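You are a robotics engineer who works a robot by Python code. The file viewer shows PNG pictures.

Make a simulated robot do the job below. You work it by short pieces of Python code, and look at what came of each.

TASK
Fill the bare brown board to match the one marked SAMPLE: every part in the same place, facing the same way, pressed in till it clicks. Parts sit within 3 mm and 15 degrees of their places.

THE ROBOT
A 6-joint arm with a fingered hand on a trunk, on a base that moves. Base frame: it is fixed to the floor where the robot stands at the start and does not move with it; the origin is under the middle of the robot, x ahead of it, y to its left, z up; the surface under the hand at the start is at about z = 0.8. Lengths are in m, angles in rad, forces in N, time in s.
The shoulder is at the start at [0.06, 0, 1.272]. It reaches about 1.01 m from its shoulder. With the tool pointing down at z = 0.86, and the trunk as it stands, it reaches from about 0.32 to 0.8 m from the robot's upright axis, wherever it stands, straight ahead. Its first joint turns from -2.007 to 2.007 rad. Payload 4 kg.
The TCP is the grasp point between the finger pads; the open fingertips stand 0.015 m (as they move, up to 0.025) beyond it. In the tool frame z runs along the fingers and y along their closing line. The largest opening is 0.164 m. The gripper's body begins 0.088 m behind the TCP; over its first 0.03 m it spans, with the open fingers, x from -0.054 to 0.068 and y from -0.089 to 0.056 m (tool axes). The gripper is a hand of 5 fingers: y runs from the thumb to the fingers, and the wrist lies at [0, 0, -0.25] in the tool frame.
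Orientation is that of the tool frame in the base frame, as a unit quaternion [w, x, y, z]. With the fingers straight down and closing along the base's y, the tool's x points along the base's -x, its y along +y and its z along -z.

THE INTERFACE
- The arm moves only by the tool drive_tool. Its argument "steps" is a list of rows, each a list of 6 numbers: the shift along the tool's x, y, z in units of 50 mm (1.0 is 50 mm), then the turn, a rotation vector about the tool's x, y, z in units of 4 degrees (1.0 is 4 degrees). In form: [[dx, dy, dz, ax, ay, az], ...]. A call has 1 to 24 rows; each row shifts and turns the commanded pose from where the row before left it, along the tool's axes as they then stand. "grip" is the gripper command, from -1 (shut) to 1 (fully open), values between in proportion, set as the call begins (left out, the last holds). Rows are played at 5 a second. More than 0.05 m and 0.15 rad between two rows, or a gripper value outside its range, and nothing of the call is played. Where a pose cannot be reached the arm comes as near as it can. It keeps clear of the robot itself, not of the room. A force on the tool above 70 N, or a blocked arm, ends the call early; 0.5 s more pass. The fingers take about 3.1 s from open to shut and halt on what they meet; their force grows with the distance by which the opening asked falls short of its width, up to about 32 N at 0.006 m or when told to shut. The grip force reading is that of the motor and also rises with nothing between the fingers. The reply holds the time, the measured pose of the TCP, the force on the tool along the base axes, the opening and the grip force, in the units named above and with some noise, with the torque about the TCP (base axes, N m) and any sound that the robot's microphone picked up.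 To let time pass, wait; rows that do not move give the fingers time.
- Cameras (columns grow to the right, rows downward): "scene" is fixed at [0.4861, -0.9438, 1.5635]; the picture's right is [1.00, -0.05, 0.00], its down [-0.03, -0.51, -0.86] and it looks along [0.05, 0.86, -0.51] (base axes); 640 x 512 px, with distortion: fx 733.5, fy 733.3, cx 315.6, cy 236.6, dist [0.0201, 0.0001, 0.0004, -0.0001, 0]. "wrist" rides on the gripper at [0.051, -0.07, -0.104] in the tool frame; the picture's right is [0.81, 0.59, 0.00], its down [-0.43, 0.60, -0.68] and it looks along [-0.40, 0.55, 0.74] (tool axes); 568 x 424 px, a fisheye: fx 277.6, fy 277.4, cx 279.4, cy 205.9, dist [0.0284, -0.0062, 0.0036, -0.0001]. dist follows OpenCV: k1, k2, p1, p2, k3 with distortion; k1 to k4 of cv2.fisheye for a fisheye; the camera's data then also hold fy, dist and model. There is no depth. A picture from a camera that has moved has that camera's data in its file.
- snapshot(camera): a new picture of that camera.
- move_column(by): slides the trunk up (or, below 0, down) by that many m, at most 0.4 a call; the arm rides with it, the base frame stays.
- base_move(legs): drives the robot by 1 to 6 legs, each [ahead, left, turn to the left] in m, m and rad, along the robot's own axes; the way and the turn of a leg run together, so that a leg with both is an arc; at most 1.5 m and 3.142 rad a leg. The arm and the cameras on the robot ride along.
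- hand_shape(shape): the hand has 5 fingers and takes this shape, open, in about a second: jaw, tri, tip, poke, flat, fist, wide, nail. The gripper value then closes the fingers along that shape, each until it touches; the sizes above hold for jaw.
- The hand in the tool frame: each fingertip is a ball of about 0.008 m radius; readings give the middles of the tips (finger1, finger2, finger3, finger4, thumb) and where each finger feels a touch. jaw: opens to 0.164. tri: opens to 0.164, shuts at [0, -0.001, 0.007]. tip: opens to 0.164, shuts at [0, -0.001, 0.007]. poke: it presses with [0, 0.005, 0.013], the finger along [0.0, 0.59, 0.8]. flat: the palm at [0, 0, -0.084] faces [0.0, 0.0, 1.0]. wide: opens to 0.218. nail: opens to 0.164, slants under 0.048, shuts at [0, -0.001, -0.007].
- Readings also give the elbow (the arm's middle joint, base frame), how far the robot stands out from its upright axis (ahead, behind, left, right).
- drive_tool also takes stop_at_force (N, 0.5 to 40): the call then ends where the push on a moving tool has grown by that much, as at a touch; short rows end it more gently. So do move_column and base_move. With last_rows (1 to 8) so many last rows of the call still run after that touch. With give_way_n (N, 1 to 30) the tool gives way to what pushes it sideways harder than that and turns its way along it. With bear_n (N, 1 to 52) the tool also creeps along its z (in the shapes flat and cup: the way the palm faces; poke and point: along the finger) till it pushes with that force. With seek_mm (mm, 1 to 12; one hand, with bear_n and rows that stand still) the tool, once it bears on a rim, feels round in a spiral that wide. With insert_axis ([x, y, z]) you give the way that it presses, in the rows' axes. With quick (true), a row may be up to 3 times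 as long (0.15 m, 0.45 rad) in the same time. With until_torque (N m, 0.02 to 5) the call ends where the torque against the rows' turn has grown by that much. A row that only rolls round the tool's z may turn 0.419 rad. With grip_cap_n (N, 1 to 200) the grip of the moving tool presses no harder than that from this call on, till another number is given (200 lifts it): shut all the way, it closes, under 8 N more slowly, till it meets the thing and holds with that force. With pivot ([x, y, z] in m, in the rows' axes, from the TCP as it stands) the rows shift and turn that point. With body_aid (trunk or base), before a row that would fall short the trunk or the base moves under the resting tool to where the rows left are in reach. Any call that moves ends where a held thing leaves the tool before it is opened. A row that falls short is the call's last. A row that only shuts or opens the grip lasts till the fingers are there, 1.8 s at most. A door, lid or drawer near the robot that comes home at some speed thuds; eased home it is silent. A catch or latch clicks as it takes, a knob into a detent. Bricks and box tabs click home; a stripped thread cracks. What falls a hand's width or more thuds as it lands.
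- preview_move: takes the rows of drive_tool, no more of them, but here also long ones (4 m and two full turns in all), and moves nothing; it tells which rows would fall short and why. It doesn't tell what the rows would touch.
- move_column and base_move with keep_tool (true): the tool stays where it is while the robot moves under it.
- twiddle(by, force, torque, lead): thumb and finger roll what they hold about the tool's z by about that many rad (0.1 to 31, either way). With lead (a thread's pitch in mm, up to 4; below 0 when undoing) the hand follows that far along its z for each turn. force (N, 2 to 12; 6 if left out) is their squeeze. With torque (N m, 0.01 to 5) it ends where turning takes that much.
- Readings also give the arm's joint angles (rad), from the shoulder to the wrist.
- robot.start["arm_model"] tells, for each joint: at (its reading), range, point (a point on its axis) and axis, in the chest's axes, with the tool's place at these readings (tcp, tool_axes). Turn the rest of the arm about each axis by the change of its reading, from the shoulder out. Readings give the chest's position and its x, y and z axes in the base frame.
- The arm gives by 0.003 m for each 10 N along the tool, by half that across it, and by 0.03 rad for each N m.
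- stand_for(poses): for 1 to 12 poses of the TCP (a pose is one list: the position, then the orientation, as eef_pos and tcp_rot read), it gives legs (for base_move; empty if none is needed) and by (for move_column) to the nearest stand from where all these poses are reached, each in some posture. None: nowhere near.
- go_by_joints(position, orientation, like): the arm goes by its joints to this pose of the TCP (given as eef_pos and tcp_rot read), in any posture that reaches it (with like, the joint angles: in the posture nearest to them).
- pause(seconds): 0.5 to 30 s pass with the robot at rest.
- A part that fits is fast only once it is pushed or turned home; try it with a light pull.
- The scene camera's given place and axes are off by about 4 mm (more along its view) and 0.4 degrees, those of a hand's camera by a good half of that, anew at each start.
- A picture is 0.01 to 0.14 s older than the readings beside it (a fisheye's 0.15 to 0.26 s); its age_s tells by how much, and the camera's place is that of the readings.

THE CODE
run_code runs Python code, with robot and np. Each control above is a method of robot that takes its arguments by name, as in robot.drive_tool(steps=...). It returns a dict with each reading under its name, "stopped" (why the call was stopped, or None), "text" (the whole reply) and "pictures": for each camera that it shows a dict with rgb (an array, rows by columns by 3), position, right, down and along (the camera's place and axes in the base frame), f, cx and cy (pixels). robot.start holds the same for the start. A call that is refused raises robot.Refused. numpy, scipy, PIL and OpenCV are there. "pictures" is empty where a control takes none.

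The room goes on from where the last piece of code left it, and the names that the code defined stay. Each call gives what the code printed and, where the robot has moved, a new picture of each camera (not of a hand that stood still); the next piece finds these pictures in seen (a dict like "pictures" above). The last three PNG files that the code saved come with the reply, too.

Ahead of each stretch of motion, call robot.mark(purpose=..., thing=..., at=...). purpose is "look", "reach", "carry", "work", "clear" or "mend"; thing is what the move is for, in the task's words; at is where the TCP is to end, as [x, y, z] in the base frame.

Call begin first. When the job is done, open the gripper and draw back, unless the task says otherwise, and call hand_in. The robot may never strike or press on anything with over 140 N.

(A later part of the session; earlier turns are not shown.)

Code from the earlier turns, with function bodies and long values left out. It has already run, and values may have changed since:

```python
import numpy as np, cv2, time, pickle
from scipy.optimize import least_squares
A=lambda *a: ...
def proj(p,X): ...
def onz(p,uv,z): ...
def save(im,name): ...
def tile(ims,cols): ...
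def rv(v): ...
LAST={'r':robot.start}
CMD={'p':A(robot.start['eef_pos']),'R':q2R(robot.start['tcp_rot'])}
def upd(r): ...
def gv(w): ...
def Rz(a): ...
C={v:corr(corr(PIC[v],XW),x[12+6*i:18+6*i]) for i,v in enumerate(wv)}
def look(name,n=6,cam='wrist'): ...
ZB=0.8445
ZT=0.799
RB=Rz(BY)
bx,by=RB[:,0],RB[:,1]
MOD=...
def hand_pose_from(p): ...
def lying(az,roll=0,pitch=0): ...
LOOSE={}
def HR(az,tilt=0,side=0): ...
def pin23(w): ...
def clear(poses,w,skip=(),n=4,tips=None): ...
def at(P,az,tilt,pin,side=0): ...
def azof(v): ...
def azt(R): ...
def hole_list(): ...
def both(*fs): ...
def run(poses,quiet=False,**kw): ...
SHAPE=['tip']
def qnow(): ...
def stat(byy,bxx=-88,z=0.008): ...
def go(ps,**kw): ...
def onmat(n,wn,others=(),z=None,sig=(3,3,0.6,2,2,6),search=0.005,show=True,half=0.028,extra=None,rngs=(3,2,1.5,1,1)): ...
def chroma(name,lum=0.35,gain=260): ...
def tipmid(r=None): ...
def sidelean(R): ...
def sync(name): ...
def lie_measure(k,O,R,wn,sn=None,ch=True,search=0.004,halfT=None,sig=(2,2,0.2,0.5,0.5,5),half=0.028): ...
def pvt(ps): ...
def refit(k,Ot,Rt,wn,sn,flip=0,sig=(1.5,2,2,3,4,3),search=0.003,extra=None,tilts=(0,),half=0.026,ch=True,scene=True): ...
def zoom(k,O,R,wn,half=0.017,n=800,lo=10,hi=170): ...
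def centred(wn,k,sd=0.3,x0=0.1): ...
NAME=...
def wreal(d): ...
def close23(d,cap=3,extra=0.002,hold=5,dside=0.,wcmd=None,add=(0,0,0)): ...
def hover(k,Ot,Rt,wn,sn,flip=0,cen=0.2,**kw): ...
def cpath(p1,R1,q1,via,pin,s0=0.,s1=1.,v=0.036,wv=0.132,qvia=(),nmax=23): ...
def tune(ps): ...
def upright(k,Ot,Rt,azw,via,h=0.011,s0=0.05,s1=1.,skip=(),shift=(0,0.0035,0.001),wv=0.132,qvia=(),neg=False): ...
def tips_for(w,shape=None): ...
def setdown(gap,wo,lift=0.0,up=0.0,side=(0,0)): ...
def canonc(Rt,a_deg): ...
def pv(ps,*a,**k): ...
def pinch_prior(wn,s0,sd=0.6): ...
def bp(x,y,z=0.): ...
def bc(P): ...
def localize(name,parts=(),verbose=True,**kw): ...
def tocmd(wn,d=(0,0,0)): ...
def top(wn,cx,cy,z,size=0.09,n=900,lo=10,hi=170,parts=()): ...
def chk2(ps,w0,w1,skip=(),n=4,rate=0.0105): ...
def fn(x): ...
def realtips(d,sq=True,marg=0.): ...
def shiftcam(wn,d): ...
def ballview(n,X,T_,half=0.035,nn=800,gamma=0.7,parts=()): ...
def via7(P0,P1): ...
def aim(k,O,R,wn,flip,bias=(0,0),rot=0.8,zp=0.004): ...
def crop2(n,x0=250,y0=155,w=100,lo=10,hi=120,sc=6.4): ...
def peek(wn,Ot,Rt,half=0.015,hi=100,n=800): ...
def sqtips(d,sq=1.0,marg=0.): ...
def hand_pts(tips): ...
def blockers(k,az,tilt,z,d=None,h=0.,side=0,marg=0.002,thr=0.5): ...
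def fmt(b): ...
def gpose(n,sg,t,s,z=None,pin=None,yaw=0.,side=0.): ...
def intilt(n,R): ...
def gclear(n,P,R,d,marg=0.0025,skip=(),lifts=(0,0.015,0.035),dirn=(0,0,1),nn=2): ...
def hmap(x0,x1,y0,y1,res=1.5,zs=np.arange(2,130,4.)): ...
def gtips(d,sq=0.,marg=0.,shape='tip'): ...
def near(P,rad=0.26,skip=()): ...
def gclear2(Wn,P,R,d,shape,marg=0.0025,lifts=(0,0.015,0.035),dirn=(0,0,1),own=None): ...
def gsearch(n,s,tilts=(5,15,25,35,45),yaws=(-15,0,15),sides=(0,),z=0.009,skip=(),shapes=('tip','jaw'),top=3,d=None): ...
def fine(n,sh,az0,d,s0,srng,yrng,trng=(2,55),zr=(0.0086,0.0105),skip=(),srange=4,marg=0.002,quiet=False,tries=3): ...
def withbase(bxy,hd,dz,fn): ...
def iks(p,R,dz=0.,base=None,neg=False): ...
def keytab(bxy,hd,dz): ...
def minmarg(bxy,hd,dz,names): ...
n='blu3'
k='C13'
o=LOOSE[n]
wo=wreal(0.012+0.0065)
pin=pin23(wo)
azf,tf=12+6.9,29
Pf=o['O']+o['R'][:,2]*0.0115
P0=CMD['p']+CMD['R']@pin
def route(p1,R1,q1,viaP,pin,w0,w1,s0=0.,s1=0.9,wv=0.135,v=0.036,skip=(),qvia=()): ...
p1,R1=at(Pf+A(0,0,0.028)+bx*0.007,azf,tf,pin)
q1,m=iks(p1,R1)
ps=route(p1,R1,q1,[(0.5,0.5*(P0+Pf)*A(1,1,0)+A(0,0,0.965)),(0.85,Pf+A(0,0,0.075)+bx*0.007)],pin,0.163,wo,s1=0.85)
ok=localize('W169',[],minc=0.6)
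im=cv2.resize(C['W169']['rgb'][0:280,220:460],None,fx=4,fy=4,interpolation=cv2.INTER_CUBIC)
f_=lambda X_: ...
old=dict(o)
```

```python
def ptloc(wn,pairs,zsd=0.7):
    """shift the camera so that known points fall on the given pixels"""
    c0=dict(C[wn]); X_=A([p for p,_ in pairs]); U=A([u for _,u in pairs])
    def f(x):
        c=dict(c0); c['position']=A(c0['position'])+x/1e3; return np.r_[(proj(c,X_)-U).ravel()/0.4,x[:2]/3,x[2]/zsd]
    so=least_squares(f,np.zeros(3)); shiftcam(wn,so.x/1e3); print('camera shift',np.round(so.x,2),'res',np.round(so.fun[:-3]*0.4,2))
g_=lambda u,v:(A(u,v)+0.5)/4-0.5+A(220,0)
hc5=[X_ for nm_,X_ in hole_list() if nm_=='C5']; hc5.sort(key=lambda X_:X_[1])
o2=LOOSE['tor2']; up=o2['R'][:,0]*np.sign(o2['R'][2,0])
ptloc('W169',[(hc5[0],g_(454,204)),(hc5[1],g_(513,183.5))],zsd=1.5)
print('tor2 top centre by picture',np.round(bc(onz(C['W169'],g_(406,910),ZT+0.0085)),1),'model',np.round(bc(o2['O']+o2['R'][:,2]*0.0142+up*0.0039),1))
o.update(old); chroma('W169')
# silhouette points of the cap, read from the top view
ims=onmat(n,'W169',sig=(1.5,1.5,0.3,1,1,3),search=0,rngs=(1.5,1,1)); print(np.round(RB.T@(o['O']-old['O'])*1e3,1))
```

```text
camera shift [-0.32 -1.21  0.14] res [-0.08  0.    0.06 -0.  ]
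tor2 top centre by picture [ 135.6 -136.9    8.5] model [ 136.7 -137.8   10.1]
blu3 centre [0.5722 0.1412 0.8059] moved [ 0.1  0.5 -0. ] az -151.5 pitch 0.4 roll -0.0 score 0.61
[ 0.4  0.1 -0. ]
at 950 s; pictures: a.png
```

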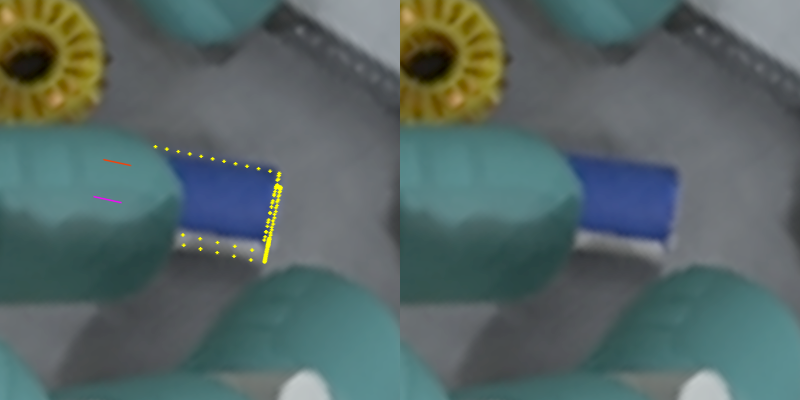

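```python
sync('W169'); TT=A(LAST['r']['fingertips']); Wn=near(o['O'],0.3,(n,'table'))
for az_,t_,s_ in ((12,29,0.0115),(10,29,0.0105),(12,27,0.010),(14,29,0.0095),(9,31,0.0115)):
    Pf=o['O']+o['R'][:,2]*s_; Pf[2]=ZT+0.0092; R=HR(az_+6.9,t_); p=Pf-R@tipmid()
    print(az_,t_,s_,clear([(p,R),(p+A(0,0,0.01)+bx*0.001,R),(p+A(0,0,0.02)+bx*0.004,R)],wo,skip=['table'],n=5,tips=TT))
```

```text
12 29 0.0115 [(-0.8, 'board', 'f1.1', 0), (-0.1, 'plate', 'f3.1', 0), (1.6, 'blu3', 'f2.0', 0), (1.9, 'tor2', 'f3.1', 0), (6.3, 'sample', 'f3.2', 0)]
10 29 0.0105 [(-0.4, 'plate', 'f3.1', 0), (1.3, 'board', 'f1.1', 0), (1.5, 'blu3', 'f2.0', 0), (2.0, 'tor2', 'f3.1', 0), (6.6, 'sample', 'f3.2', 0)]
12 27 0.01 [(-0.5, 'board', 'f1.1', 0), (-0.4, 'plate', 'f4.0', 0), (1.6, 'blu3', 'f2.0', 0), (1.7, 'tor2', 'f3.1', 0), (6.8, 'tor1', 'th.n', 0)]
14 29 0.0095 [(-0.1, 'board', 'f1.1', 0), (0.2, 'tor2', 'f3.1', 0), (0.5, 'plate', 'f4.0', 0), (1.7, 'blu3', 'f2.0', 0), (4.6, 'sample', 'f3.2', 0)]
9 31 0.0115 [(-1.3, 'plate', 'f3.1', 0), (1.4, 'board', 'f1.0', 0), (1.5, 'blu3', 'f2.0', 0), (2.4, 'tor2', 'f3.1', 0), (5.8, 'tor1', 'f4.0', 0)]
at 950 s; pictures: none, as the robot has not moved
```

```python
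Pf=o['O']+o['R'][:,2]*0.0108; Pf[2]=ZT+0.0094; R=HR(10.3+6.9,28.5); p=Pf-R@tipmid()
ps=[(p+A(0,0,h/1e3)+bx*x/1e3,R) for h,x in ((20,5),(12,2),(6,0.6),(2,0),(0,0),(0,0))]
robot.mark(purpose='reach',thing=NAME[k],at=list(p))
r=run(ps); look('W170',6)
F_=A(r.get('mean force',r['wrist_force']))
if np.linalg.norm(F_)<2.5:
    r=close23(0.012,3.5,extra=0.002); print(np.round(A(r['fingertips'])*1e3,1).tolist())
look('W171',8); tocmd('W170'); tocmd('W171')
save(tile([ballview(n_,Pf,[],parts=[(k,o['O'],o['R'])],half=0.035,nn=700) for n_ in ('W170','W171')],2),'a.png')
```

```text
t 951.9 p [0.5564 0.1368 0.8241] err [-0.8  0.3 -0.1] rot [ 0.1 -0.1  0.1] F [-0.6, 1.5, 1.1] w 0.0376 gf 0.1   {3: [-32.8, 33.4, -4.7], 4: [-24.5, -3.5, 15.4]}
t 953.6 p [0.562  0.1372 0.8213] err [-0.1 -0.9 -0.1] rot [ 0.2  0.  -0. ] F [0.6, -0.2, 0.2] w 0.0152 gf 3.6   {2: [7.7, 12.1, 7.3], 3: [-6.6, 10.1, 7.0]}
  tips [[11.7, 11.3, 6.3], [-11.9, 10.9, 6.3], [-0.1, -12.6, 4.5]]
[[10.1, -4.4, 3.7], [11.7, 11.3, 6.3], [-11.9, 10.9, 6.3], [-10.7, -3.4, 4.4], [-0.1, -12.6, 4.5]]
moved [ 4.8  0.5 -3.5] [0. 0. 0.]
moved [-0.4 -1.2  1.3] [0. 0. 0.]
at 954 s; pictures: scene, wrist, a.png
```

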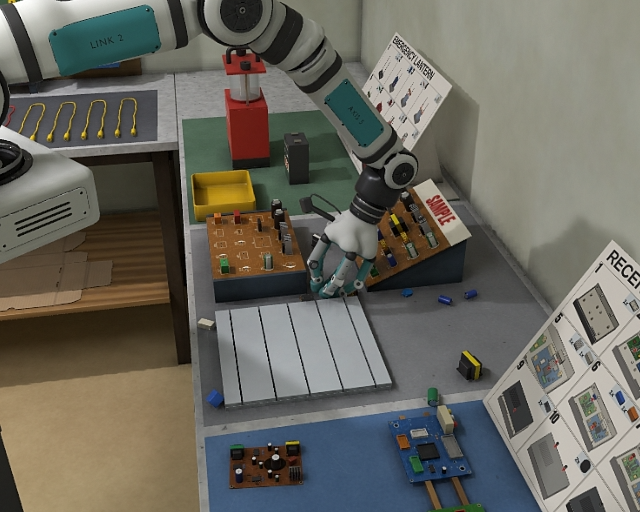

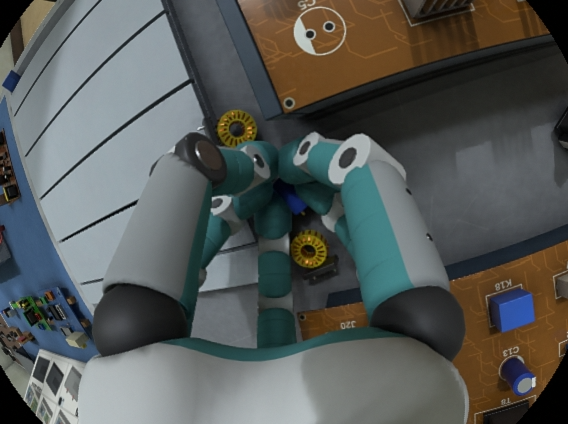

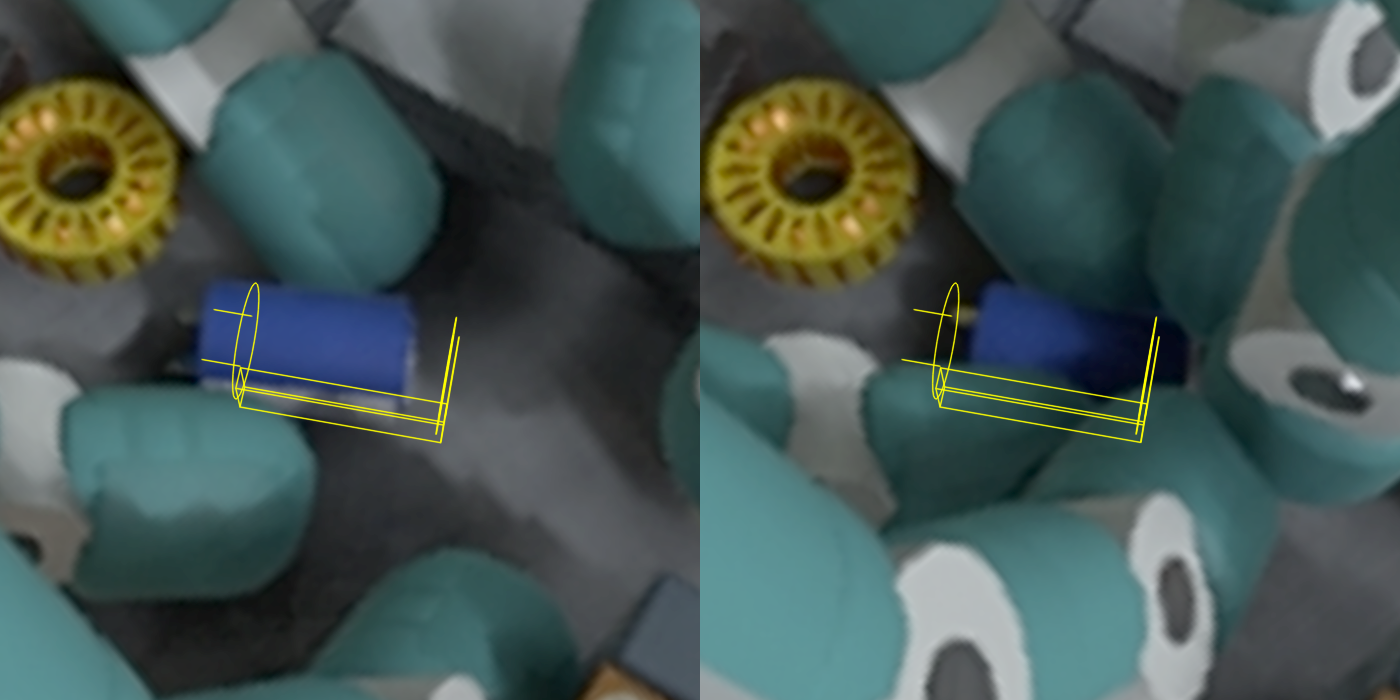

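```python
hp,hR=hand_pose_from(C['W171']); Rt=hR.T@Rz(-3)@o['R']; tm=tipmid(); Ot=tm-Rt[:,2]*0.0085+hR.T@A(0,0,-0.0025)
LOOSE.pop(n); TT=A(LAST['r']['fingertips'])
def lieat(k,Ot,Rt,bxx,byy,h,azp=186.9,t=None,roll=None):
    """hand pose that lays the part with its base at (bxx,byy), h over the board"""
    g=MOD[k]['g'][0]; t=t or (g[1] if g[0]=='c' else g[2])/1e3
    Rp=lying(azp,roll) if roll is not None else min([lying(azp,ro) for ro in (np.arange(0,360,1.) if g[0]=='c' else (0,180))],key=lambda Rp:(Rp@Rt.T)[2,2])
    O=stat(byy,bxx,t+h); R=Rp@Rt.T; return O-R@Ot,R,O,Rp
p1,R1,Os,Rs=lieat(k,Ot,Rt,-78.5,-15,0.012); q1,m=iks(p1,R1); print(np.round(azt(R1),1),np.round(q1,2),m,np.round(Rs[:,1],2))
P0=CMD['p']+CMD['R']@tm; P1=p1+R1@tm
ps=cpath(p1,R1,q1,[(0.1,P0+A(0,0,0.02)+bx*0.001),(0.3,P0+A(0,0,0.075)),(0.5,bp(35,-115,98)),(0.8,P1+A(0,0,0.022)+bx*0.025-by*0.03)],tm,s0=0.2,s1=0.9,v=0.03)
print(len(ps),clear(ps,0.015,n=5,tips=TT,skip=['table']),pvt(ps))
```

```text
[-1.4 27.3] [0.03 0.95 0.   1.78 0.37 0.85 0.49] 0.5648679648674778 [-0.12  0.99 -0.09]
13 [(9.9, 'plate', 'f3.1', 0), (11.0, 'board', 'f2.n', 12), (11.9, 'tor2', 'f3.1', 0), (14.9, 'sample', 'f3.2', 0), (15.9, 'tor1', 'th.n', 0)] every row is in reach
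at 954 s; pictures: scene, wrist
```

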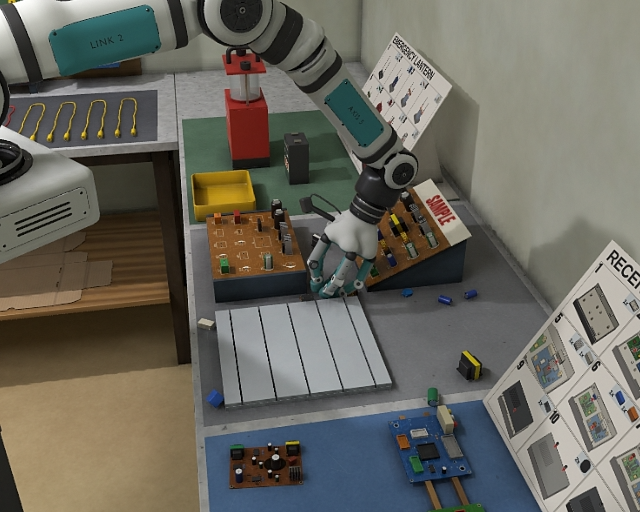

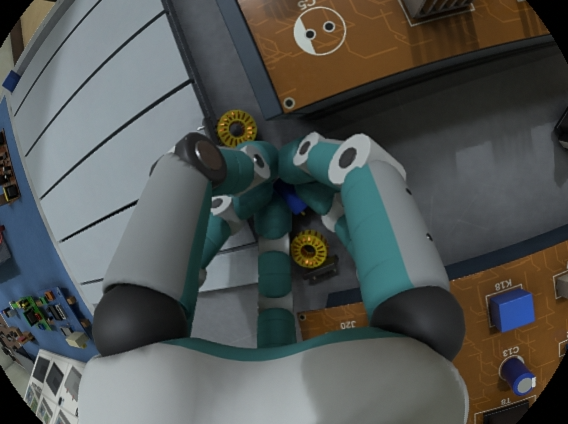

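```python
roll=max((0,180),key=lambda ro:lying(186.9,ro)[:,1]@by)
p1,R1,Os,Rs=lieat(k,Ot,Rt,-78.5,-15,0.012,roll=roll); q1,m=iks(p1,R1); print(roll,np.round(azt(R1),1),sidelean(R1))
P1=p1+R1@tm
ps=cpath(p1,R1,q1,[(0.12,P0+A(0,0,0.02)+bx*0.001),(0.3,P0+A(0,0,0.075)),(0.5,bp(35,-115,98)),(0.8,P1+A(0,0,0.022)+bx*0.025-by*0.03)],tm,s0=0.2,s1=0.9,v=0.027)
cl=clear(ps,0.015,n=3,tips=TT,skip=['table']); print(len(ps),cl)
if cl[0][0]>2 and pv(ps):
    robot.mark(purpose='carry',thing=NAME[k],at=list(p1)); r=go(ps+[ps[-1]])
    look('W172',10); look('S96',8,'scene'); hp,hR=hand_pose_from(C['W172']); localize('W172',[(k,hp+hR@Ot,hR@Rt)]); hp,hR=hand_pose_from(C['W172']); print('hand-cmd',np.round((hp-CMD['p'])*1e3,1)); sync('W172')
    O,R=hp+hR@Ot,hR@Rt
    save(tile([ballview(n_,O+R[:,2]*0.01,[],parts=[(k,O,R)],half=0.03,nn=700) for n_ in ('W172','S96')],2),'a.png')
```

```text
0 [-1.4 28.1] 0.2109168125594805
14 [(9.2, 'plate', 'f3.1', 0), (11.0, 'tor2', 'f3.1', 0), (11.7, 'board', 'f2.n', 13)]
   every row is in reach
t 956.7 p [0.3599 0.2378 0.8743] err [-1.4  1.  -1.5] rot [-0.2 -0.1  0.1] F [-0.1, 0.2, -0.1] w 0.0152 gf 3.8   {2: [7.2, 11.0, 7.0], 3: [-6.9, 10.1, 7.0]}
  q [0.066, 0.937, 0.0, 1.824, 0.457, 0.806, 0.353]
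localize n 9 ['F17', 'L14', 'L6', 'L9', 'V12'] shift mm [ 0.48  1.77 -0.38] rot mrad [-1.2 -2.7  0.1] px med 0.08 max 0.50 
hand-cmd [ 0.1  1.2 -1.1]
at 957 s; pictures: scene, wrist, a.png
```

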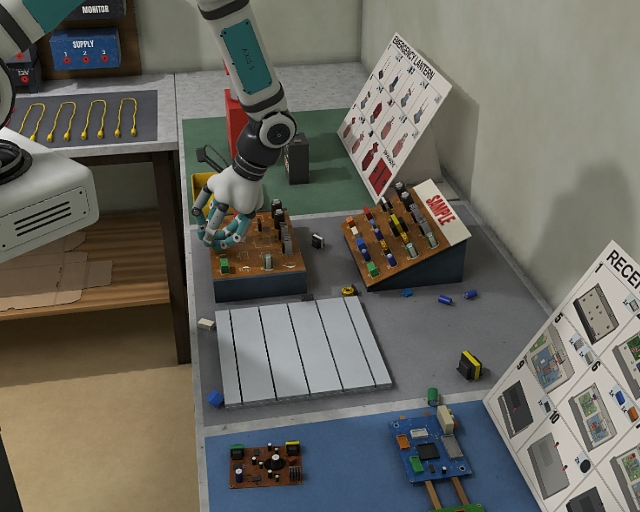

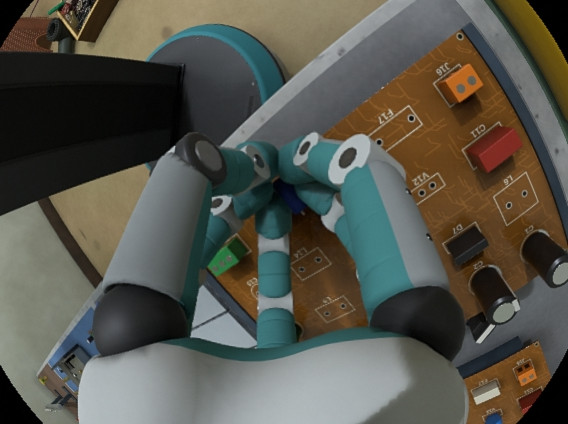

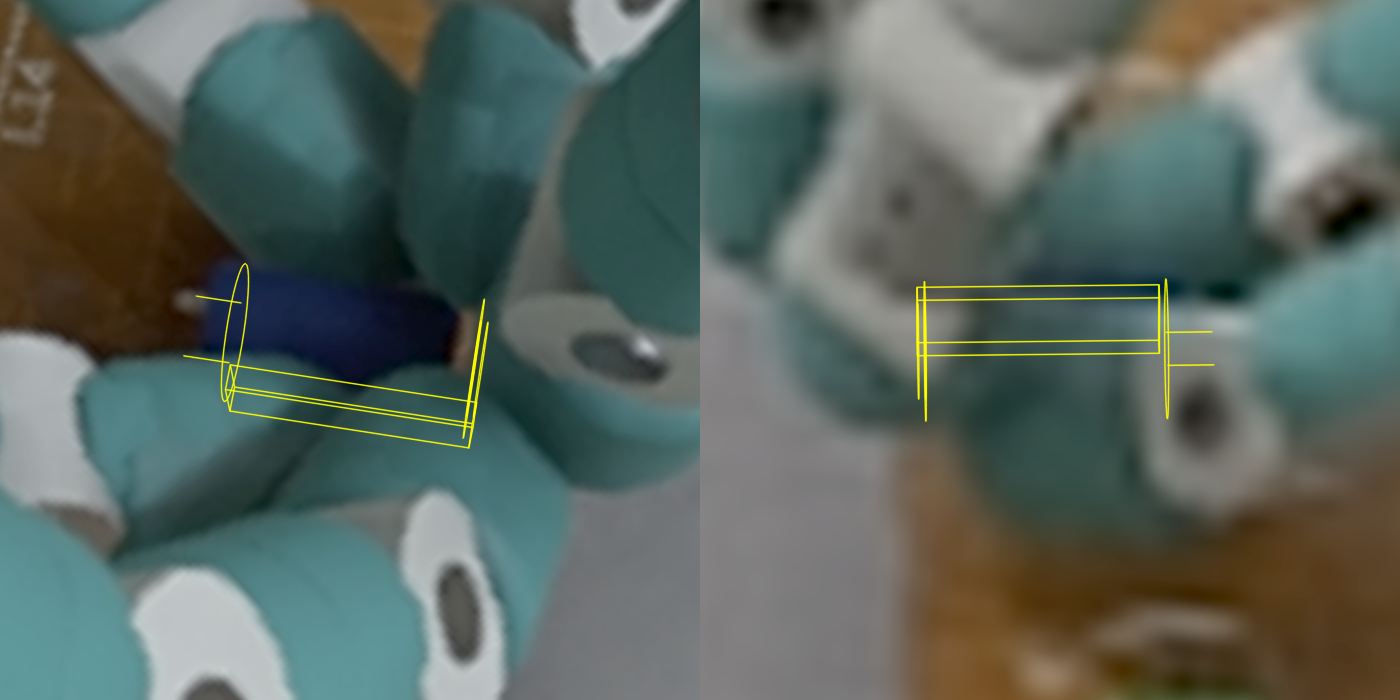

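```python
Ot=Ot-Rt[:,2]*0.0015; hp,hR=hand_pose_from(C['W172']); O,R=hp+hR@Ot,hR@Rt; d_=RB.T@(stat(-15,-78.8,0.006)-O)*1e3; print(d_)
robot.mark(purpose='carry',thing=NAME[k],at=list(CMD['p']-A(0,0,0.0107)))
r=setdown(0.0107,wo,side=(d_[0],d_[1]))
Os,Rs=lie_measure(k,stat(-15,-78.8,0.006),lying(186.9,0),'W173',None,ch=False,search=0.003)
```

```text
[ -2.0502  -1.128  -10.8559]
t 957.8 p [0.3592 0.2362 0.8655] err [-0.3 -0.5  1.4] rot [-0.2 -0.1  0.2] F [0.0, 0.7, 0.7] w 0.0152 gf 3.6   {2: [7.4, 11.4, 7.1], 3: [-7.3, 10.1, 6.8]}
t 958.9 p [0.3503 0.2356 0.8706] err [ 0.2 -1.3  1.4] rot [-0.1 -0.1  0. ] F [0.4, 0.1, 2.1] w 0.0379 gf 0.0   {2: [11.2, 24.3, 16.3], 3: [-10.6, 23.8, 16.5]}
  tips [[15.4, 23.5, 5.9], [-15.6, 22.9, 5.9], [-0.1, -27.8, 6.9]]
localize n 8 ['F17', 'L14', 'L6', 'L9', 'V12', 'm'] shift mm [ 0.37  0.65 -0.5 ] rot mrad [-4.1 -2.2  2.1] px med 0.07 max 0.39 
hand-cmd [ 0.4  0.1 -0.2]
st centre [0.367  0.2369 0.8506] moved [1.3 0.6 0.1] az -173.1 pitch -0.2 roll 0.1 score 0.67
  in board frame [-77.4 -14.5   6.1] tips [-86.9 -15.2   8.5]
at 959 s; pictures: scene, wrist, a.png
```

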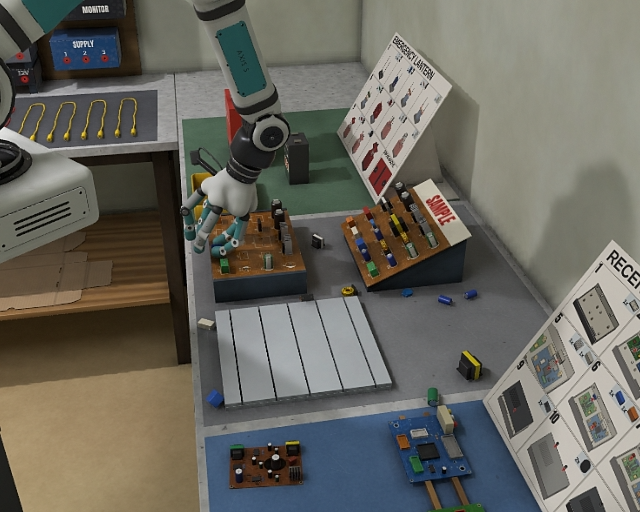

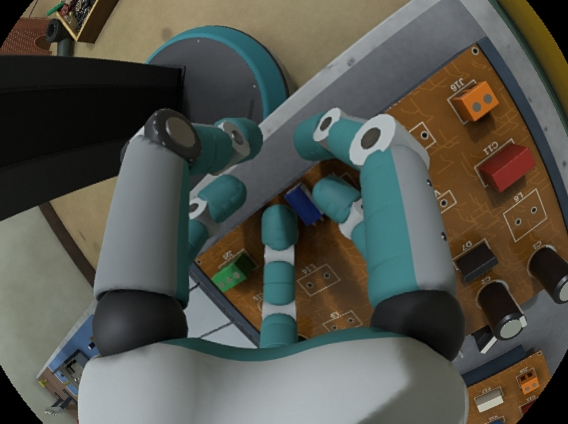

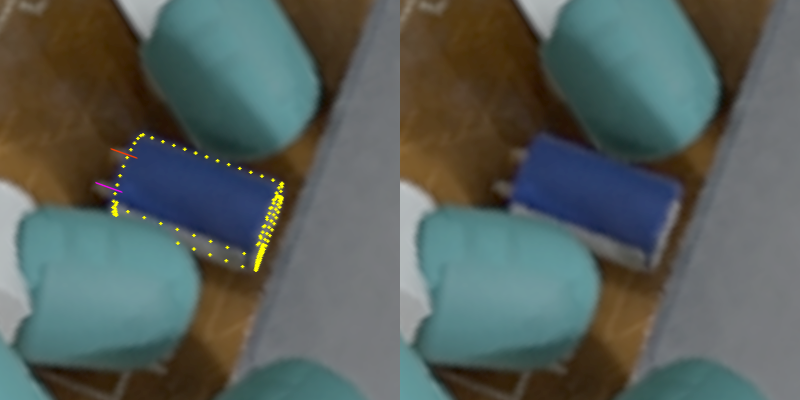

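```python
p0=CMD['p'].copy(); Rc=CMD['R']; LOOSE['st']=dict(k=k,O=Os,R=Rs)
ps=[(p0+A(0,0,h/1e3),Rc) for h in (4,15,29,38)]
print(clear(ps[-1:],0.164,n=2,tips=tips_for(0.164,'tip')))
robot.mark(purpose='reach',thing=NAME[k],at=list(ps[-1][0])); r=run(ps)
r=upd(robot.hand_shape(shape='tip')); SHAPE[0]='tip'
wo=wreal(0.012+0.007); pin=pin23(wo); sC=0.0178; Pp=Os+Rs[:,2]*sC; Pp[2]=ZB+0.0085
pb,Rb=at(Pp+A(0,0,0.012),azof(Rs[:,2])+180,-58,pin); qb,mb=iks(pb,Rb,neg=True); print(np.round(qb,2),mb)
P0=CMD['p']+CMD['R']@pin
ps=route(pb,Rb,qb,[(0.45,Pp+A(0,0,0.055)),(0.8,Pp+A(0,0,0.03)-bx*0.003)],pin,0.163,wo,s1=0.95,wv=0.11)
print(clear([at(Pp,azof(Rs[:,2])+180,-58,pin)],wo,n=4))
```

```text
[(12.9, 'bJ20', 'f3.n', 0), (13.2, 'board', 'f3.n', 0)]
t 960.2 p [0.35   0.2358 0.9089] err [-0.5 -1.2  1.9] rot [-0.2 -0.2 -0. ] F [-0.2, 0.5, 0.7] w 0.0375 gf 0.0   
[-0.7   1.15  0.    2.17  1.26 -1.06  0.21] 0.3532695951242717
  crossing band -0.25 0.5 4
17 rows every row is in reach [(7.3, 'st', 'f2.0', 16), (10.0, 'bJ20', 'f3.n', 0), (11.6, 'table', 'th.1', 16), (12.5, 'board', 'f2.0', 16)]
[(-0.3, 'table', 'th.1', 0), (0.5, 'board', 'f2.0', 0), (1.9, 'st', 'f2.0', 0), (29.9, 'bJ20', 'f3.1', 0)]
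at 961 s; pictures: scene, wrist
```

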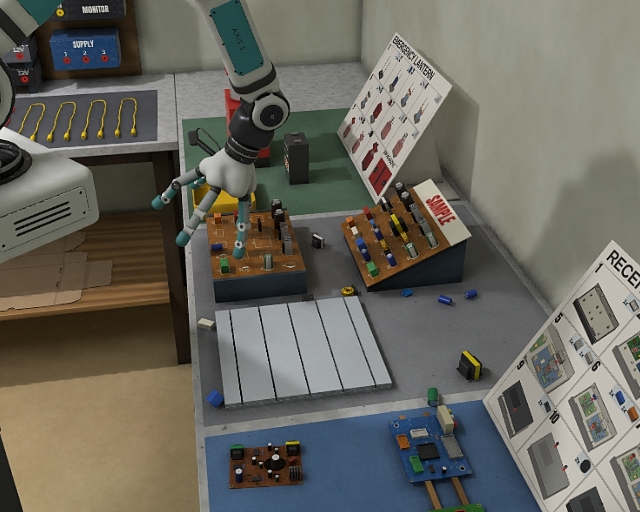

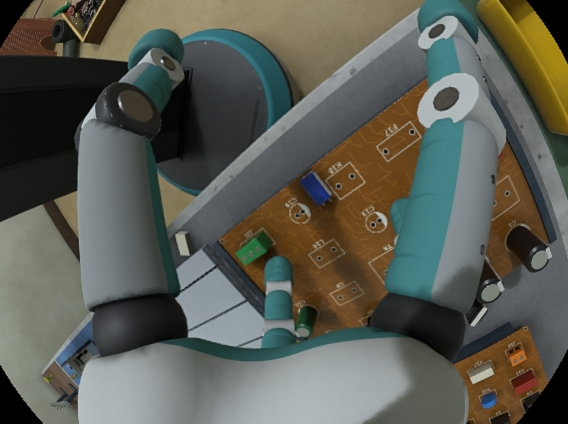

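```python
LOOSE.pop('st'); Os,Rs=lie_measure(k,Os,Rs,'W174',None,ch=False,search=0.002,sig=(1.5,1.5,0.2,0.5,0.5,3)); LOOSE['st']=dict(k=k,O=Os,R=Rs)
LB=-54; Pp=Os+Rs[:,2]*sC; Pp[2]=ZB+0.0085
pb,Rb=at(Pp+A(0,0,0.012),azof(Rs[:,2])+180,LB,pin); qb,mb=iks(pb,Rb,neg=True)
ps=route(pb,Rb,qb,[(0.45,Pp+A(0,0,0.055)),(0.8,Pp+A(0,0,0.03)-bx*0.003)],pin,0.163,wo,s1=0.95,wv=0.11)
print(clear([at(Pp,azof(Rs[:,2])+180,LB,pin)],wo,n=4))
if ps:
    robot.mark(purpose='reach',thing=NAME[k],at=list(pb)); r=go(ps+[ps[-1]],grip=gv(wo))
    look('W175',10); look('S97',6,'scene'); tocmd('W175'); hp,hR=hand_pose_from(C['W175']); T_=hp+A(r['fingertips'])@hR.T
    print('tips in part',np.round((T_[[1,2]]-Os)@Rs*1e3,1).tolist())
    save(tile([ballview(n_,Pp+A(0,0,0.004),T_[[1,2]],parts=[(k,Os,Rs)],half=0.028) for n_ in ('W175','S97')],2),'a.png')
```

```text
localize n 12 ['C13', 'C19', 'F17', 'K18', 'L14', 'L6', 'L9', 'm'] shift mm [ 0.39  0.46 -0.3 ] rot mrad [-0.  0. -3.] px med 0.14 max 0.25 
hand-cmd [-0.7 -0.3  0.9]
st centre [0.3673 0.2366 0.8505] moved [ 0.2 -0.4  0.1] az -172.6 pitch -0.3 roll 0.2 score 0.73
  in board frame [-77.2 -14.8   6.1] tips [-45.9 -21.5  23.3]
  crossing band -0.25 0.5 4
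16 rows every row is in reach [(7.4, 'st', 'f2.0', 15), (10.0, 'bJ20', 'f3.n', 0), (12.5, 'board', 'f2.0', 15), (15.1, 'table', 'th.1', 15)]
[(0.5, 'board', 'f2.0', 0), (1.9, 'st', 'f2.0', 0), (3.1, 'table', 'th.1', 0), (28.8, 'bJ20', 'f3.1', 0)]
t 964.7 p [0.341  0.2318 0.8516] err [-0.7 -1.4  0.4] rot [-0.2  0.1 -0.1] F [0.5, -1.0, 0.0] w 0.0385 gf 0.1   
  q [-0.663, 1.101, 0.0, 2.217, 1.206, -0.995, 0.202]
moved [ 0.   0.4 -1.2] [0. 0. 0.]
tips in part [[13.5, 16.3, 17.3], [15.0, -16.9, 18.5]]
at 965 s; pictures: scene, wrist, a.png
```

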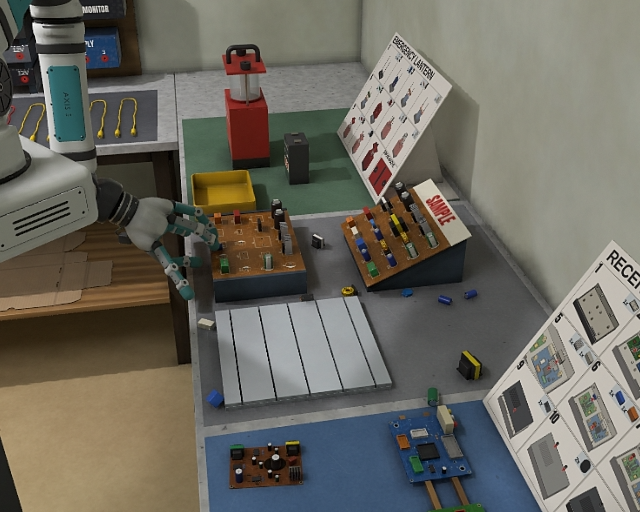

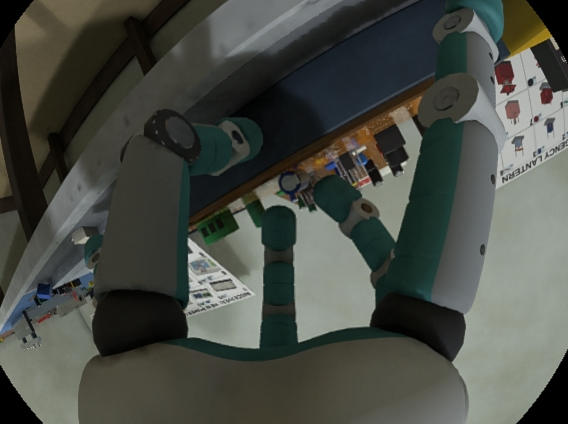

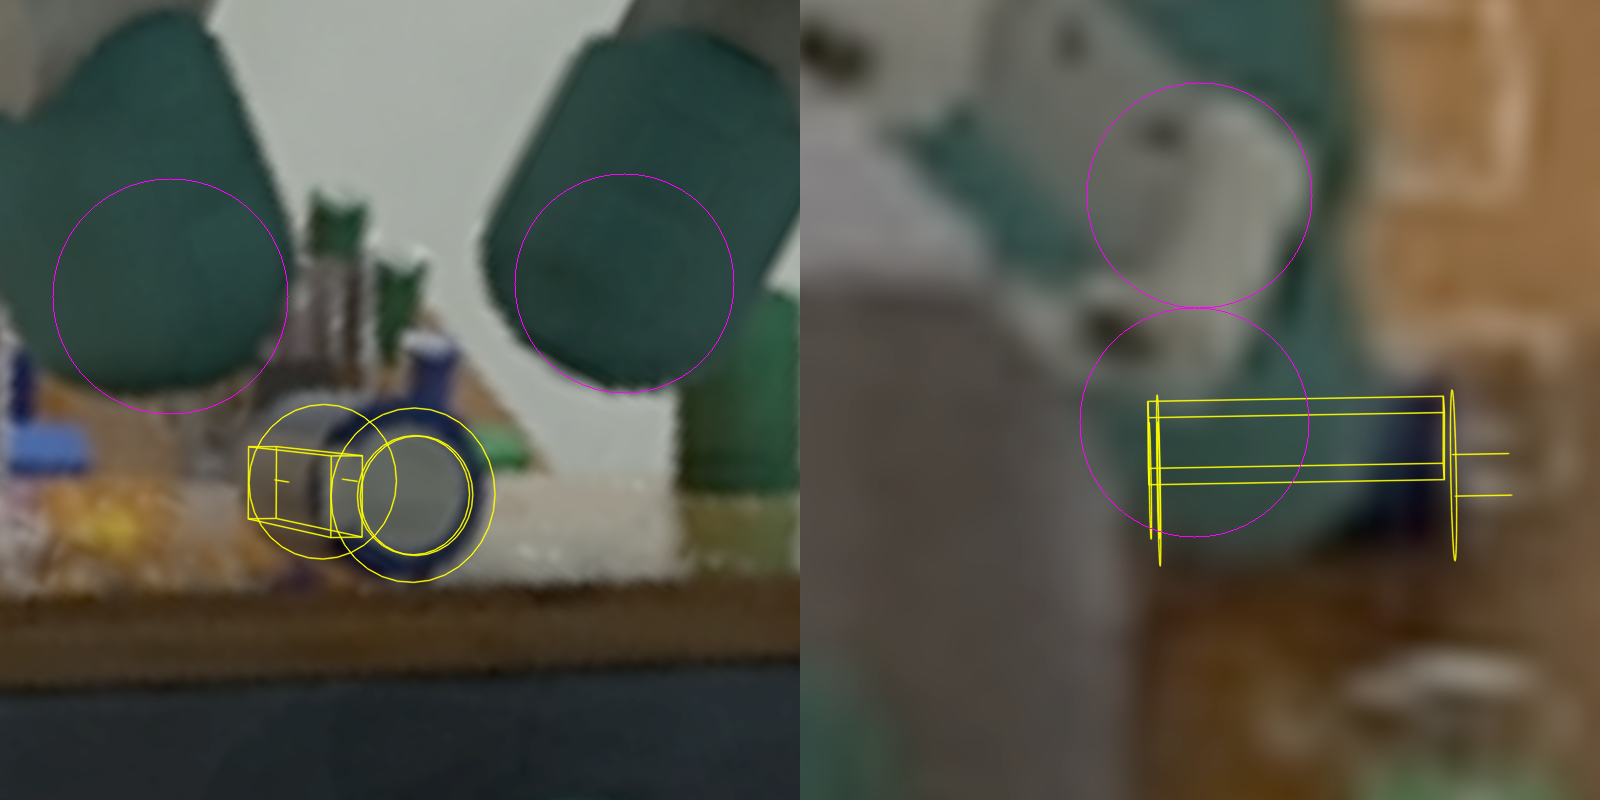

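```python
Rc=CMD['R']; p0=CMD['p'].copy(); d=A(0,0,-0.0121)+by*0.0009
ps=[(p0+d*A(min(1,s*1.5),min(1,s*1.5),s),Rc) for s in (0.4,0.8,1,1)]
robot.mark(purpose='reach',thing=NAME[k],at=list(ps[-1][0])); r=run(ps)
r=close23(0.012,3.5,extra=0.0025)
look('W176',8); tocmd('W176',d=A(0,0,-0.0005)-by*0.0007); hp,hR=hand_pose_from(C['W176']); T_=hp+A(r['fingertips'])@hR.T
print('tips in part',np.round((T_[[1,2]]-Os)@Rs*1e3,1).tolist())
save(ballview('W176',Pp,T_[[1,2]],parts=[(k,Os,Rs)],half=0.022),'a.png')
```

```text
t 965.6 p [0.3409 0.2326 0.8399] err [-0.6 -1.5  0.8] rot [-0.1  0.1  0. ] F [0.3, 1.2, -0.2] w 0.0385 gf 0.1   
t 967.5 p [0.3435 0.2345 0.8454] err [-1.9 -0.1  0.9] rot [-0.2  0.1 -0.2] F [-0.5, -0.9, 1.3] w 0.0231 gf 3.7   {2: [7.2, 14.9, 7.9], 3: [-11.7, 13.1, 11.8]}
  tips [[14.4, 17.1, 6.5], [-12.2, 17.1, 6.5], [-1.0, -13.3, 5.1]]
moved [ 0.6 -1.8 -0.9] [ 0.1 -0.7 -0.5]
tips in part [[3.4, 14.6, 17.2], [3.6, -12.0, 17.2]]
at 970 s; pictures: scene, wrist, a.png
```

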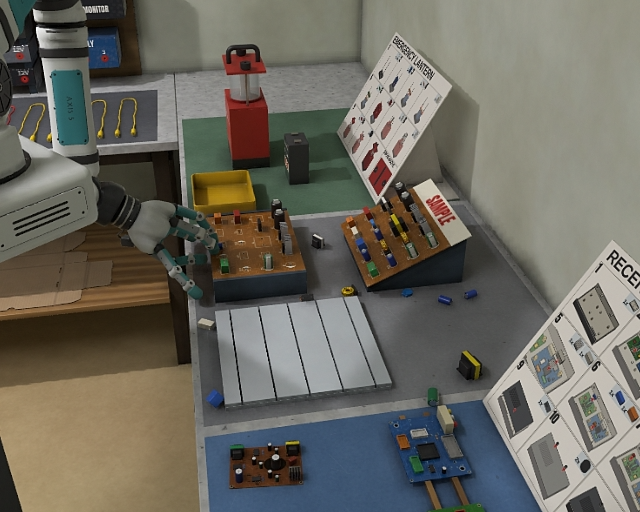

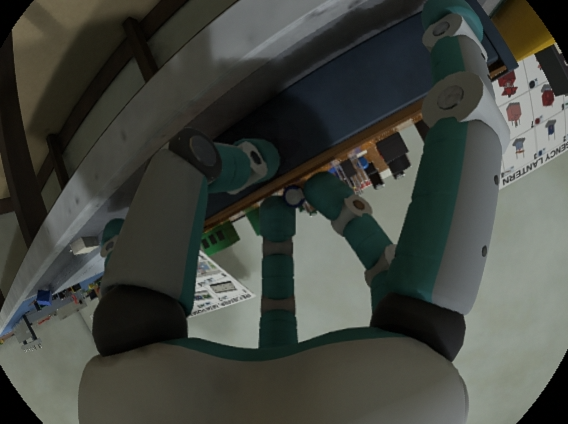

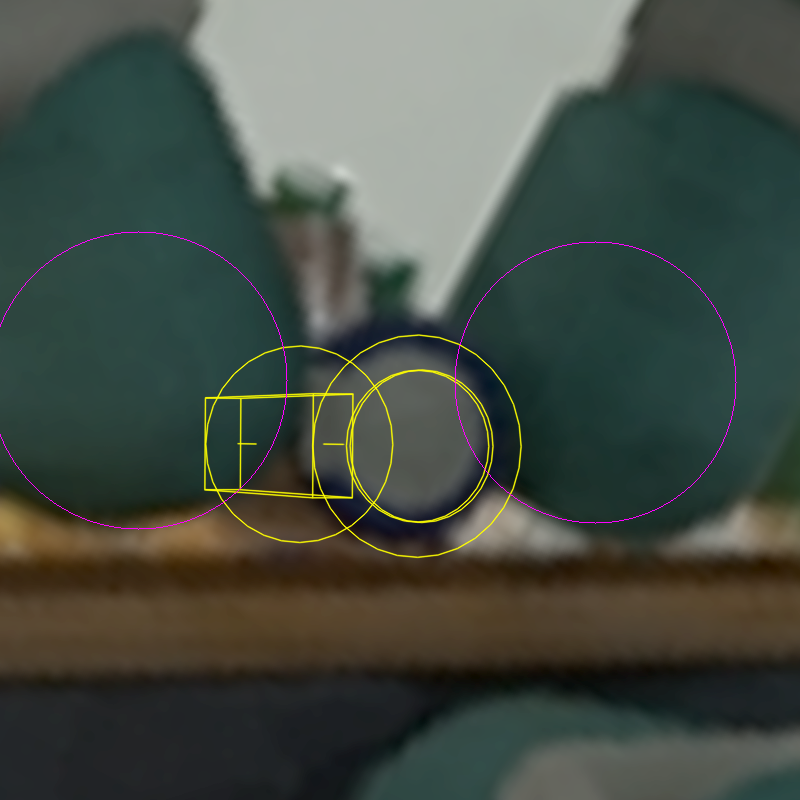

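```python
LOOSE.pop('st',None); hp,hR=hand_pose_from(C['W176'])
Rr=rv(Rs[:,2]*np.radians(10)*np.sign(np.cross(Rs[:,2],Rs[:,1])[2]))@Rs; print('stripe dir',np.round(Rr[:,1],2))
Rt=canonc(hR.T@Rr,36); tm=tipmid()*A(0.3,1,1); Ot=tm-Rt[:,2]*0.0172+hR.T@A(0,0,-0.002)
def viaS(P0,P1): return [(0.15,P0+A(0,0,0.016)-bx*0.002),(0.5,0.65*P0+0.35*P1+A(0,0,0.028)),(0.85,P1+A(0,0,0.010)-bx*0.004)]
ps,flip,Ot2,ok=upright(k,Ot,Rt,7,viaS,h=0.011,neg=False,shift=(0,0.003,0.001),wv=0.12)
TT=sqtips(0.012,1); cl=clear(ps[1:],0.02,n=4,tips=TT); print(flip,cl)
if ok and flip==0 and cl[0][0]>2:
    robot.mark(purpose='carry',thing=NAME[k],at=list(ps[-1][0]))
    r=go(ps+[ps[-1]],grip_cap_n=5.5); print(np.round(A(r['fingertips'])[[1,2,4]]*1e3,1).tolist())
    O,R,Ot3,Rt3=hover(k,Ot2,Rt,'W177','S98',flip)
```

```text
stripe dir [-0.13  0.98  0.18]
flip 0 [16.8 54. ] side 0.0 [0.1  1.37 0.   1.06 0.32 1.61 0.25] -0.2
20 rows, max 8 mm 0.12 rad clear [(-0.4, 'bD7', 'f2.1', 19), (1.6, 'bC2', 'f2.2', 19), (1.8, 'bQ3', 'f3.2', 19)]
  at the end [(-11.5, 'bD7', 'f2.1', 0), (-6.4, 'bC2', 'f2.2', 0), (-5.4, 'bQ3', 'f3.2', 0)]
  part clear [(4.0, 'board'), (42.8, 'bD7'), (51.9, 'bJ20')]
  !!! no crossing: {"(row 9: the arm can't take that pose from this posture; short by 0.005", '(row 19: joint 5 at its end (1 is at the shoulder); short by 0.004 m a', "(row 9: the arm can't take that pose from this posture; short by 0.003", "(row 10: the arm can't take that pose from this posture; short by 0.00"}
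Traceback (most recent call last):
  File "code377", line 6, in <module>
    TT=sqtips(0.012,1); cl=clear(ps[1:],0.02,n=4,tips=TT); print(flip,cl)
                                 ~~^^^^
TypeError: 'NoneType' object is not subscriptable
at 975 s; pictures: scene, wrist
```

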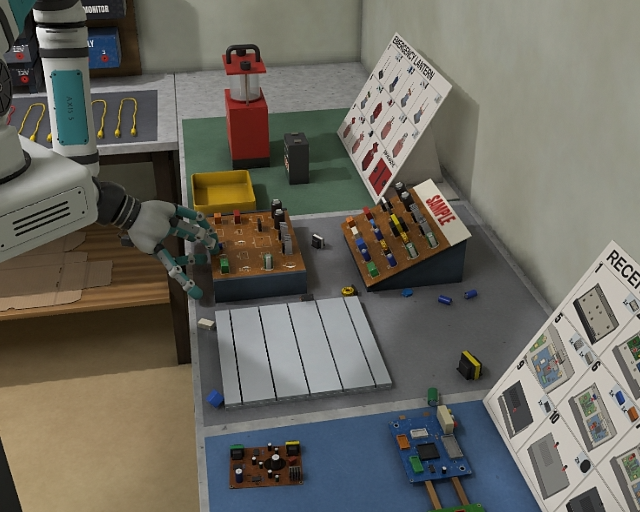

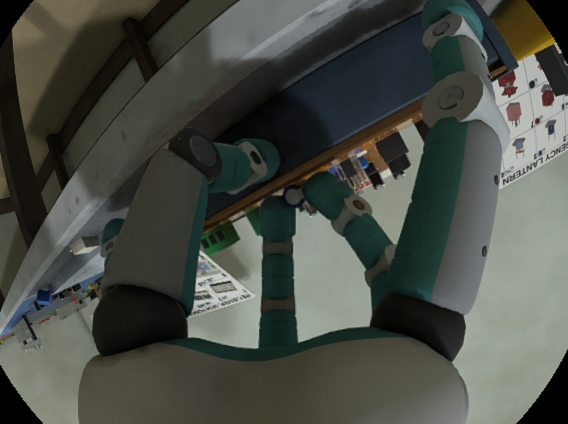

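```python
Rt=canonc(hR.T@Rr,54); Ot=tm-Rt[:,2]*0.0172+hR.T@A(0,0,-0.002)
ps,flip,Ot2,ok=upright(k,Ot,Rt,7,viaS,h=0.011,neg=False,shift=(0,0.003,0.001),wv=0.12)
TT=sqtips(0.012,1)
if ok:
  cl=clear(ps[1:],0.02,n=4,tips=TT); print(flip,cl)
  if flip==0 and cl[0][0]>2:
    robot.mark(purpose='carry',thing=NAME[k],at=list(ps[-1][0]))
    r=go(ps+[ps[-1]],grip_cap_n=5.5); print(np.round(A(r['fingertips'])[[1,2,4]]*1e3,1).tolist())
    O,R,Ot3,Rt3=hover(k,Ot2,Rt,'W177','S98',flip)
```

```text
flip 0 [17.3 36. ] side 0.0 [0.06 1.12 0.   1.43 0.27 1.19 0.25] 0.22
17 rows, max 10 mm 0.12 rad clear [(3.0, 'board', 'f3.0', 0), (11.8, 'bD7', 'f2.1', 16), (14.8, 'table', 'f4.0', 0)]
  at the end [(2.0, 'bD7', 'f2.1', 0), (6.1, 'board', 'f2.n', 0), (11.1, 'bQ3', 'f3.2', 0)]
  part clear [(4.4, 'board'), (42.1, 'bD7'), (52.1, 'bJ20')]
  crossing band -0.5 0.5 5
0 [(10.2, 'board', 'th.0', 0), (12.9, 'bD7', 'f2.1', 15), (15.6, 'bQ3', 'f3.2', 15), (16.1, 'bC2', 'f2.2', 15)]
t 984.7 p [0.4048 0.2582 0.885 ] err [-1.8 -0.6 -0.4] rot [-0.1 -0.  -0.1] F [1.0, -0.7, -0.5] w 0.0224 gf 6.1   {2: [7.6, 11.9, 5.7], 3: [-4.4, 10.9, 5.9]}
  q [0.056, 1.105, 0.0, 1.447, 0.265, 1.183, 0.253]
[[13.2, 14.6, 5.5], [-10.9, 11.8, 5.0], [0.2, -11.1, 4.3]]
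localize n 12 ['C5', 'F17', 'K18', 'L14', 'L9', 'T8', 'V12'] shift mm [-0.31 -0.11 -0.72] rot mrad [ 0.6 -0.2 -2.3] px med 0.10 max 0.51 
hand-cmd [-0.3  0.6  0.2]
fit [-0.14 -1.54 -3.03 -3.64  5.29  0.5 ] sd [0.1  0.21 0.59 1.02 0.63 1.35] n [113, 0]
 score 0.73 base [0.4101 0.26   0.8524] axis [0.0823 0.0755 0.9938] yaz 97.5 | tool: base [-0.4 22.6 24.7] axis [ 0.0463 -0.5017 -0.8639]
off mm [-2.4 -0.7  7.9] pins [-2.9 -1.   2.9] rot deg [-3.7  5.2  0.4]
tips in part [[0.5, 13.0, 21.3], [2.5, -11.2, 22.0]]
at 992 s; pictures: scene, wrist, a.png
```

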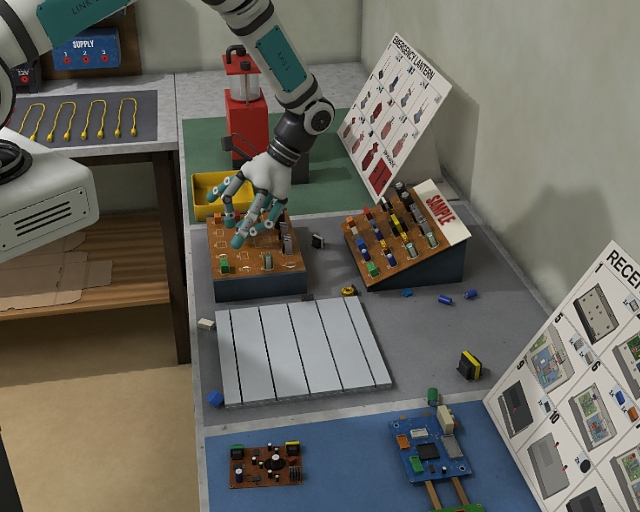

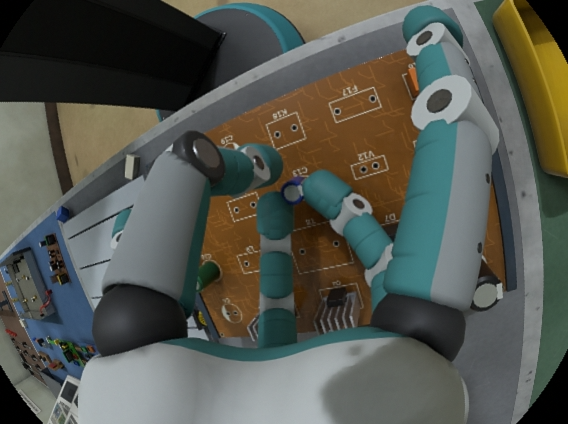

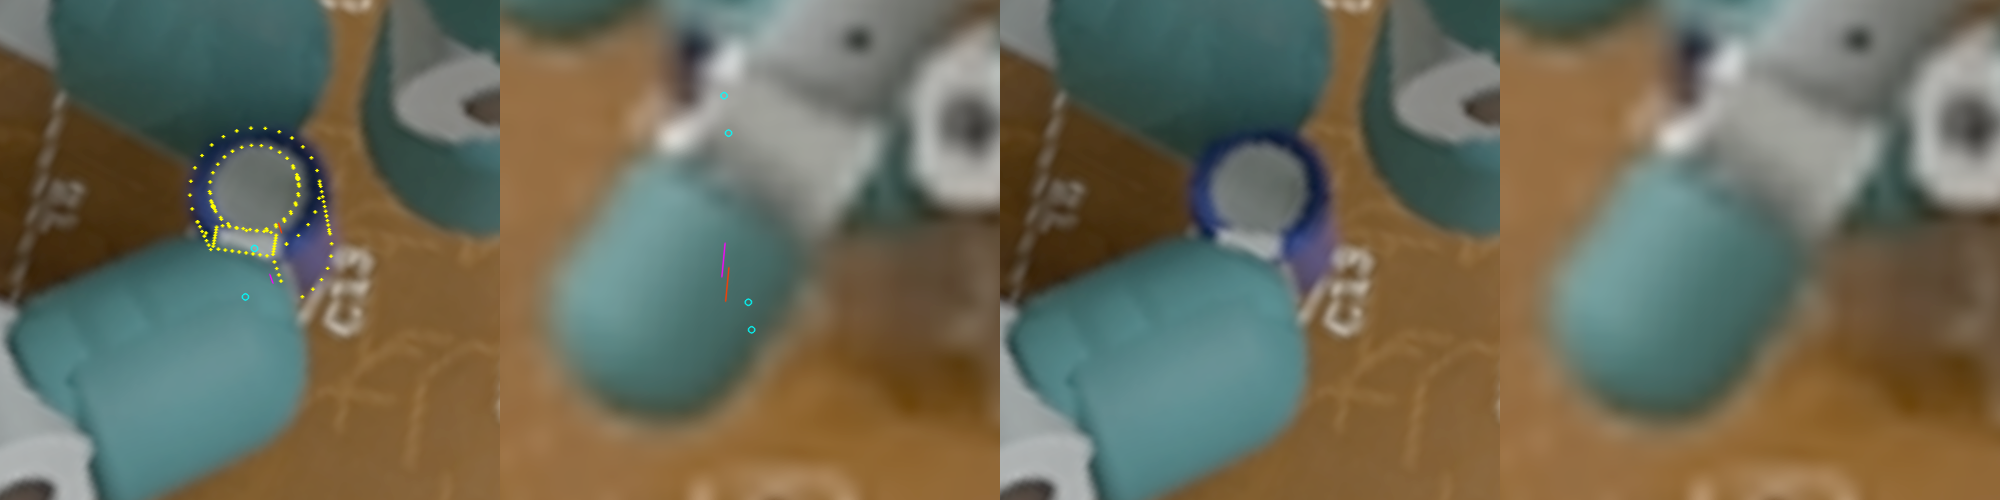

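```python
wn='W177'
for s0 in (17.5,19.5):
    O,R,Ot3,Rt3=refit(k,Ot2,Rt,wn,'S98',flip,extra=both(centred(wn,k,0.3),pinch_prior(wn,s0,0.3)),scene=False,ch=False)
    if s0==17.5: keep_=(O,R,Ot3,Rt3); q,im1=zoom(k,O,R,wn,half=0.014,n=660,lo=10,hi=170)
q2,im2=zoom(k,O,R,wn,half=0.014,n=660,lo=10,hi=170)
save(tile([im1,im2,q['rgb']],3),'a.png')
```

```text
fit [ 0.37 -1.12  0.73 -7.07 -0.03 -0.49] sd [0.13 0.28 0.28 1.59 0.69 1.15] n [152]
 score 0.75 base [0.4113 0.2602 0.856 ] axis [-0.016   0.1235  0.9923] yaz 96.3 | tool: base [-0.7 21.4 21.1] axis [ 0.1212 -0.5654 -0.816 ]
off mm [-1.2 -0.7 11.5] pins [-1.2 -1.3  6.6] rot deg [-7.2 -0.1 -0.6]
fit [ 0.4  -1.4  -1.04 -5.27  0.24 -1.18] sd [0.13 0.27 0.28 1.52 0.74 1.23] n [149]
 score 0.76 base [0.4113 0.2602 0.8542] axis [-0.0072  0.093   0.9957] yaz 95.6 | tool: base [-0.6 22.5 22.5] axis [ 0.0894 -0.5679 -0.8183]
off mm [-1.3 -0.6  9.7] pins [-1.3 -1.1  4.8] rot deg [-5.3  0.2 -1.3]
at 992 s; pictures: a.png
```

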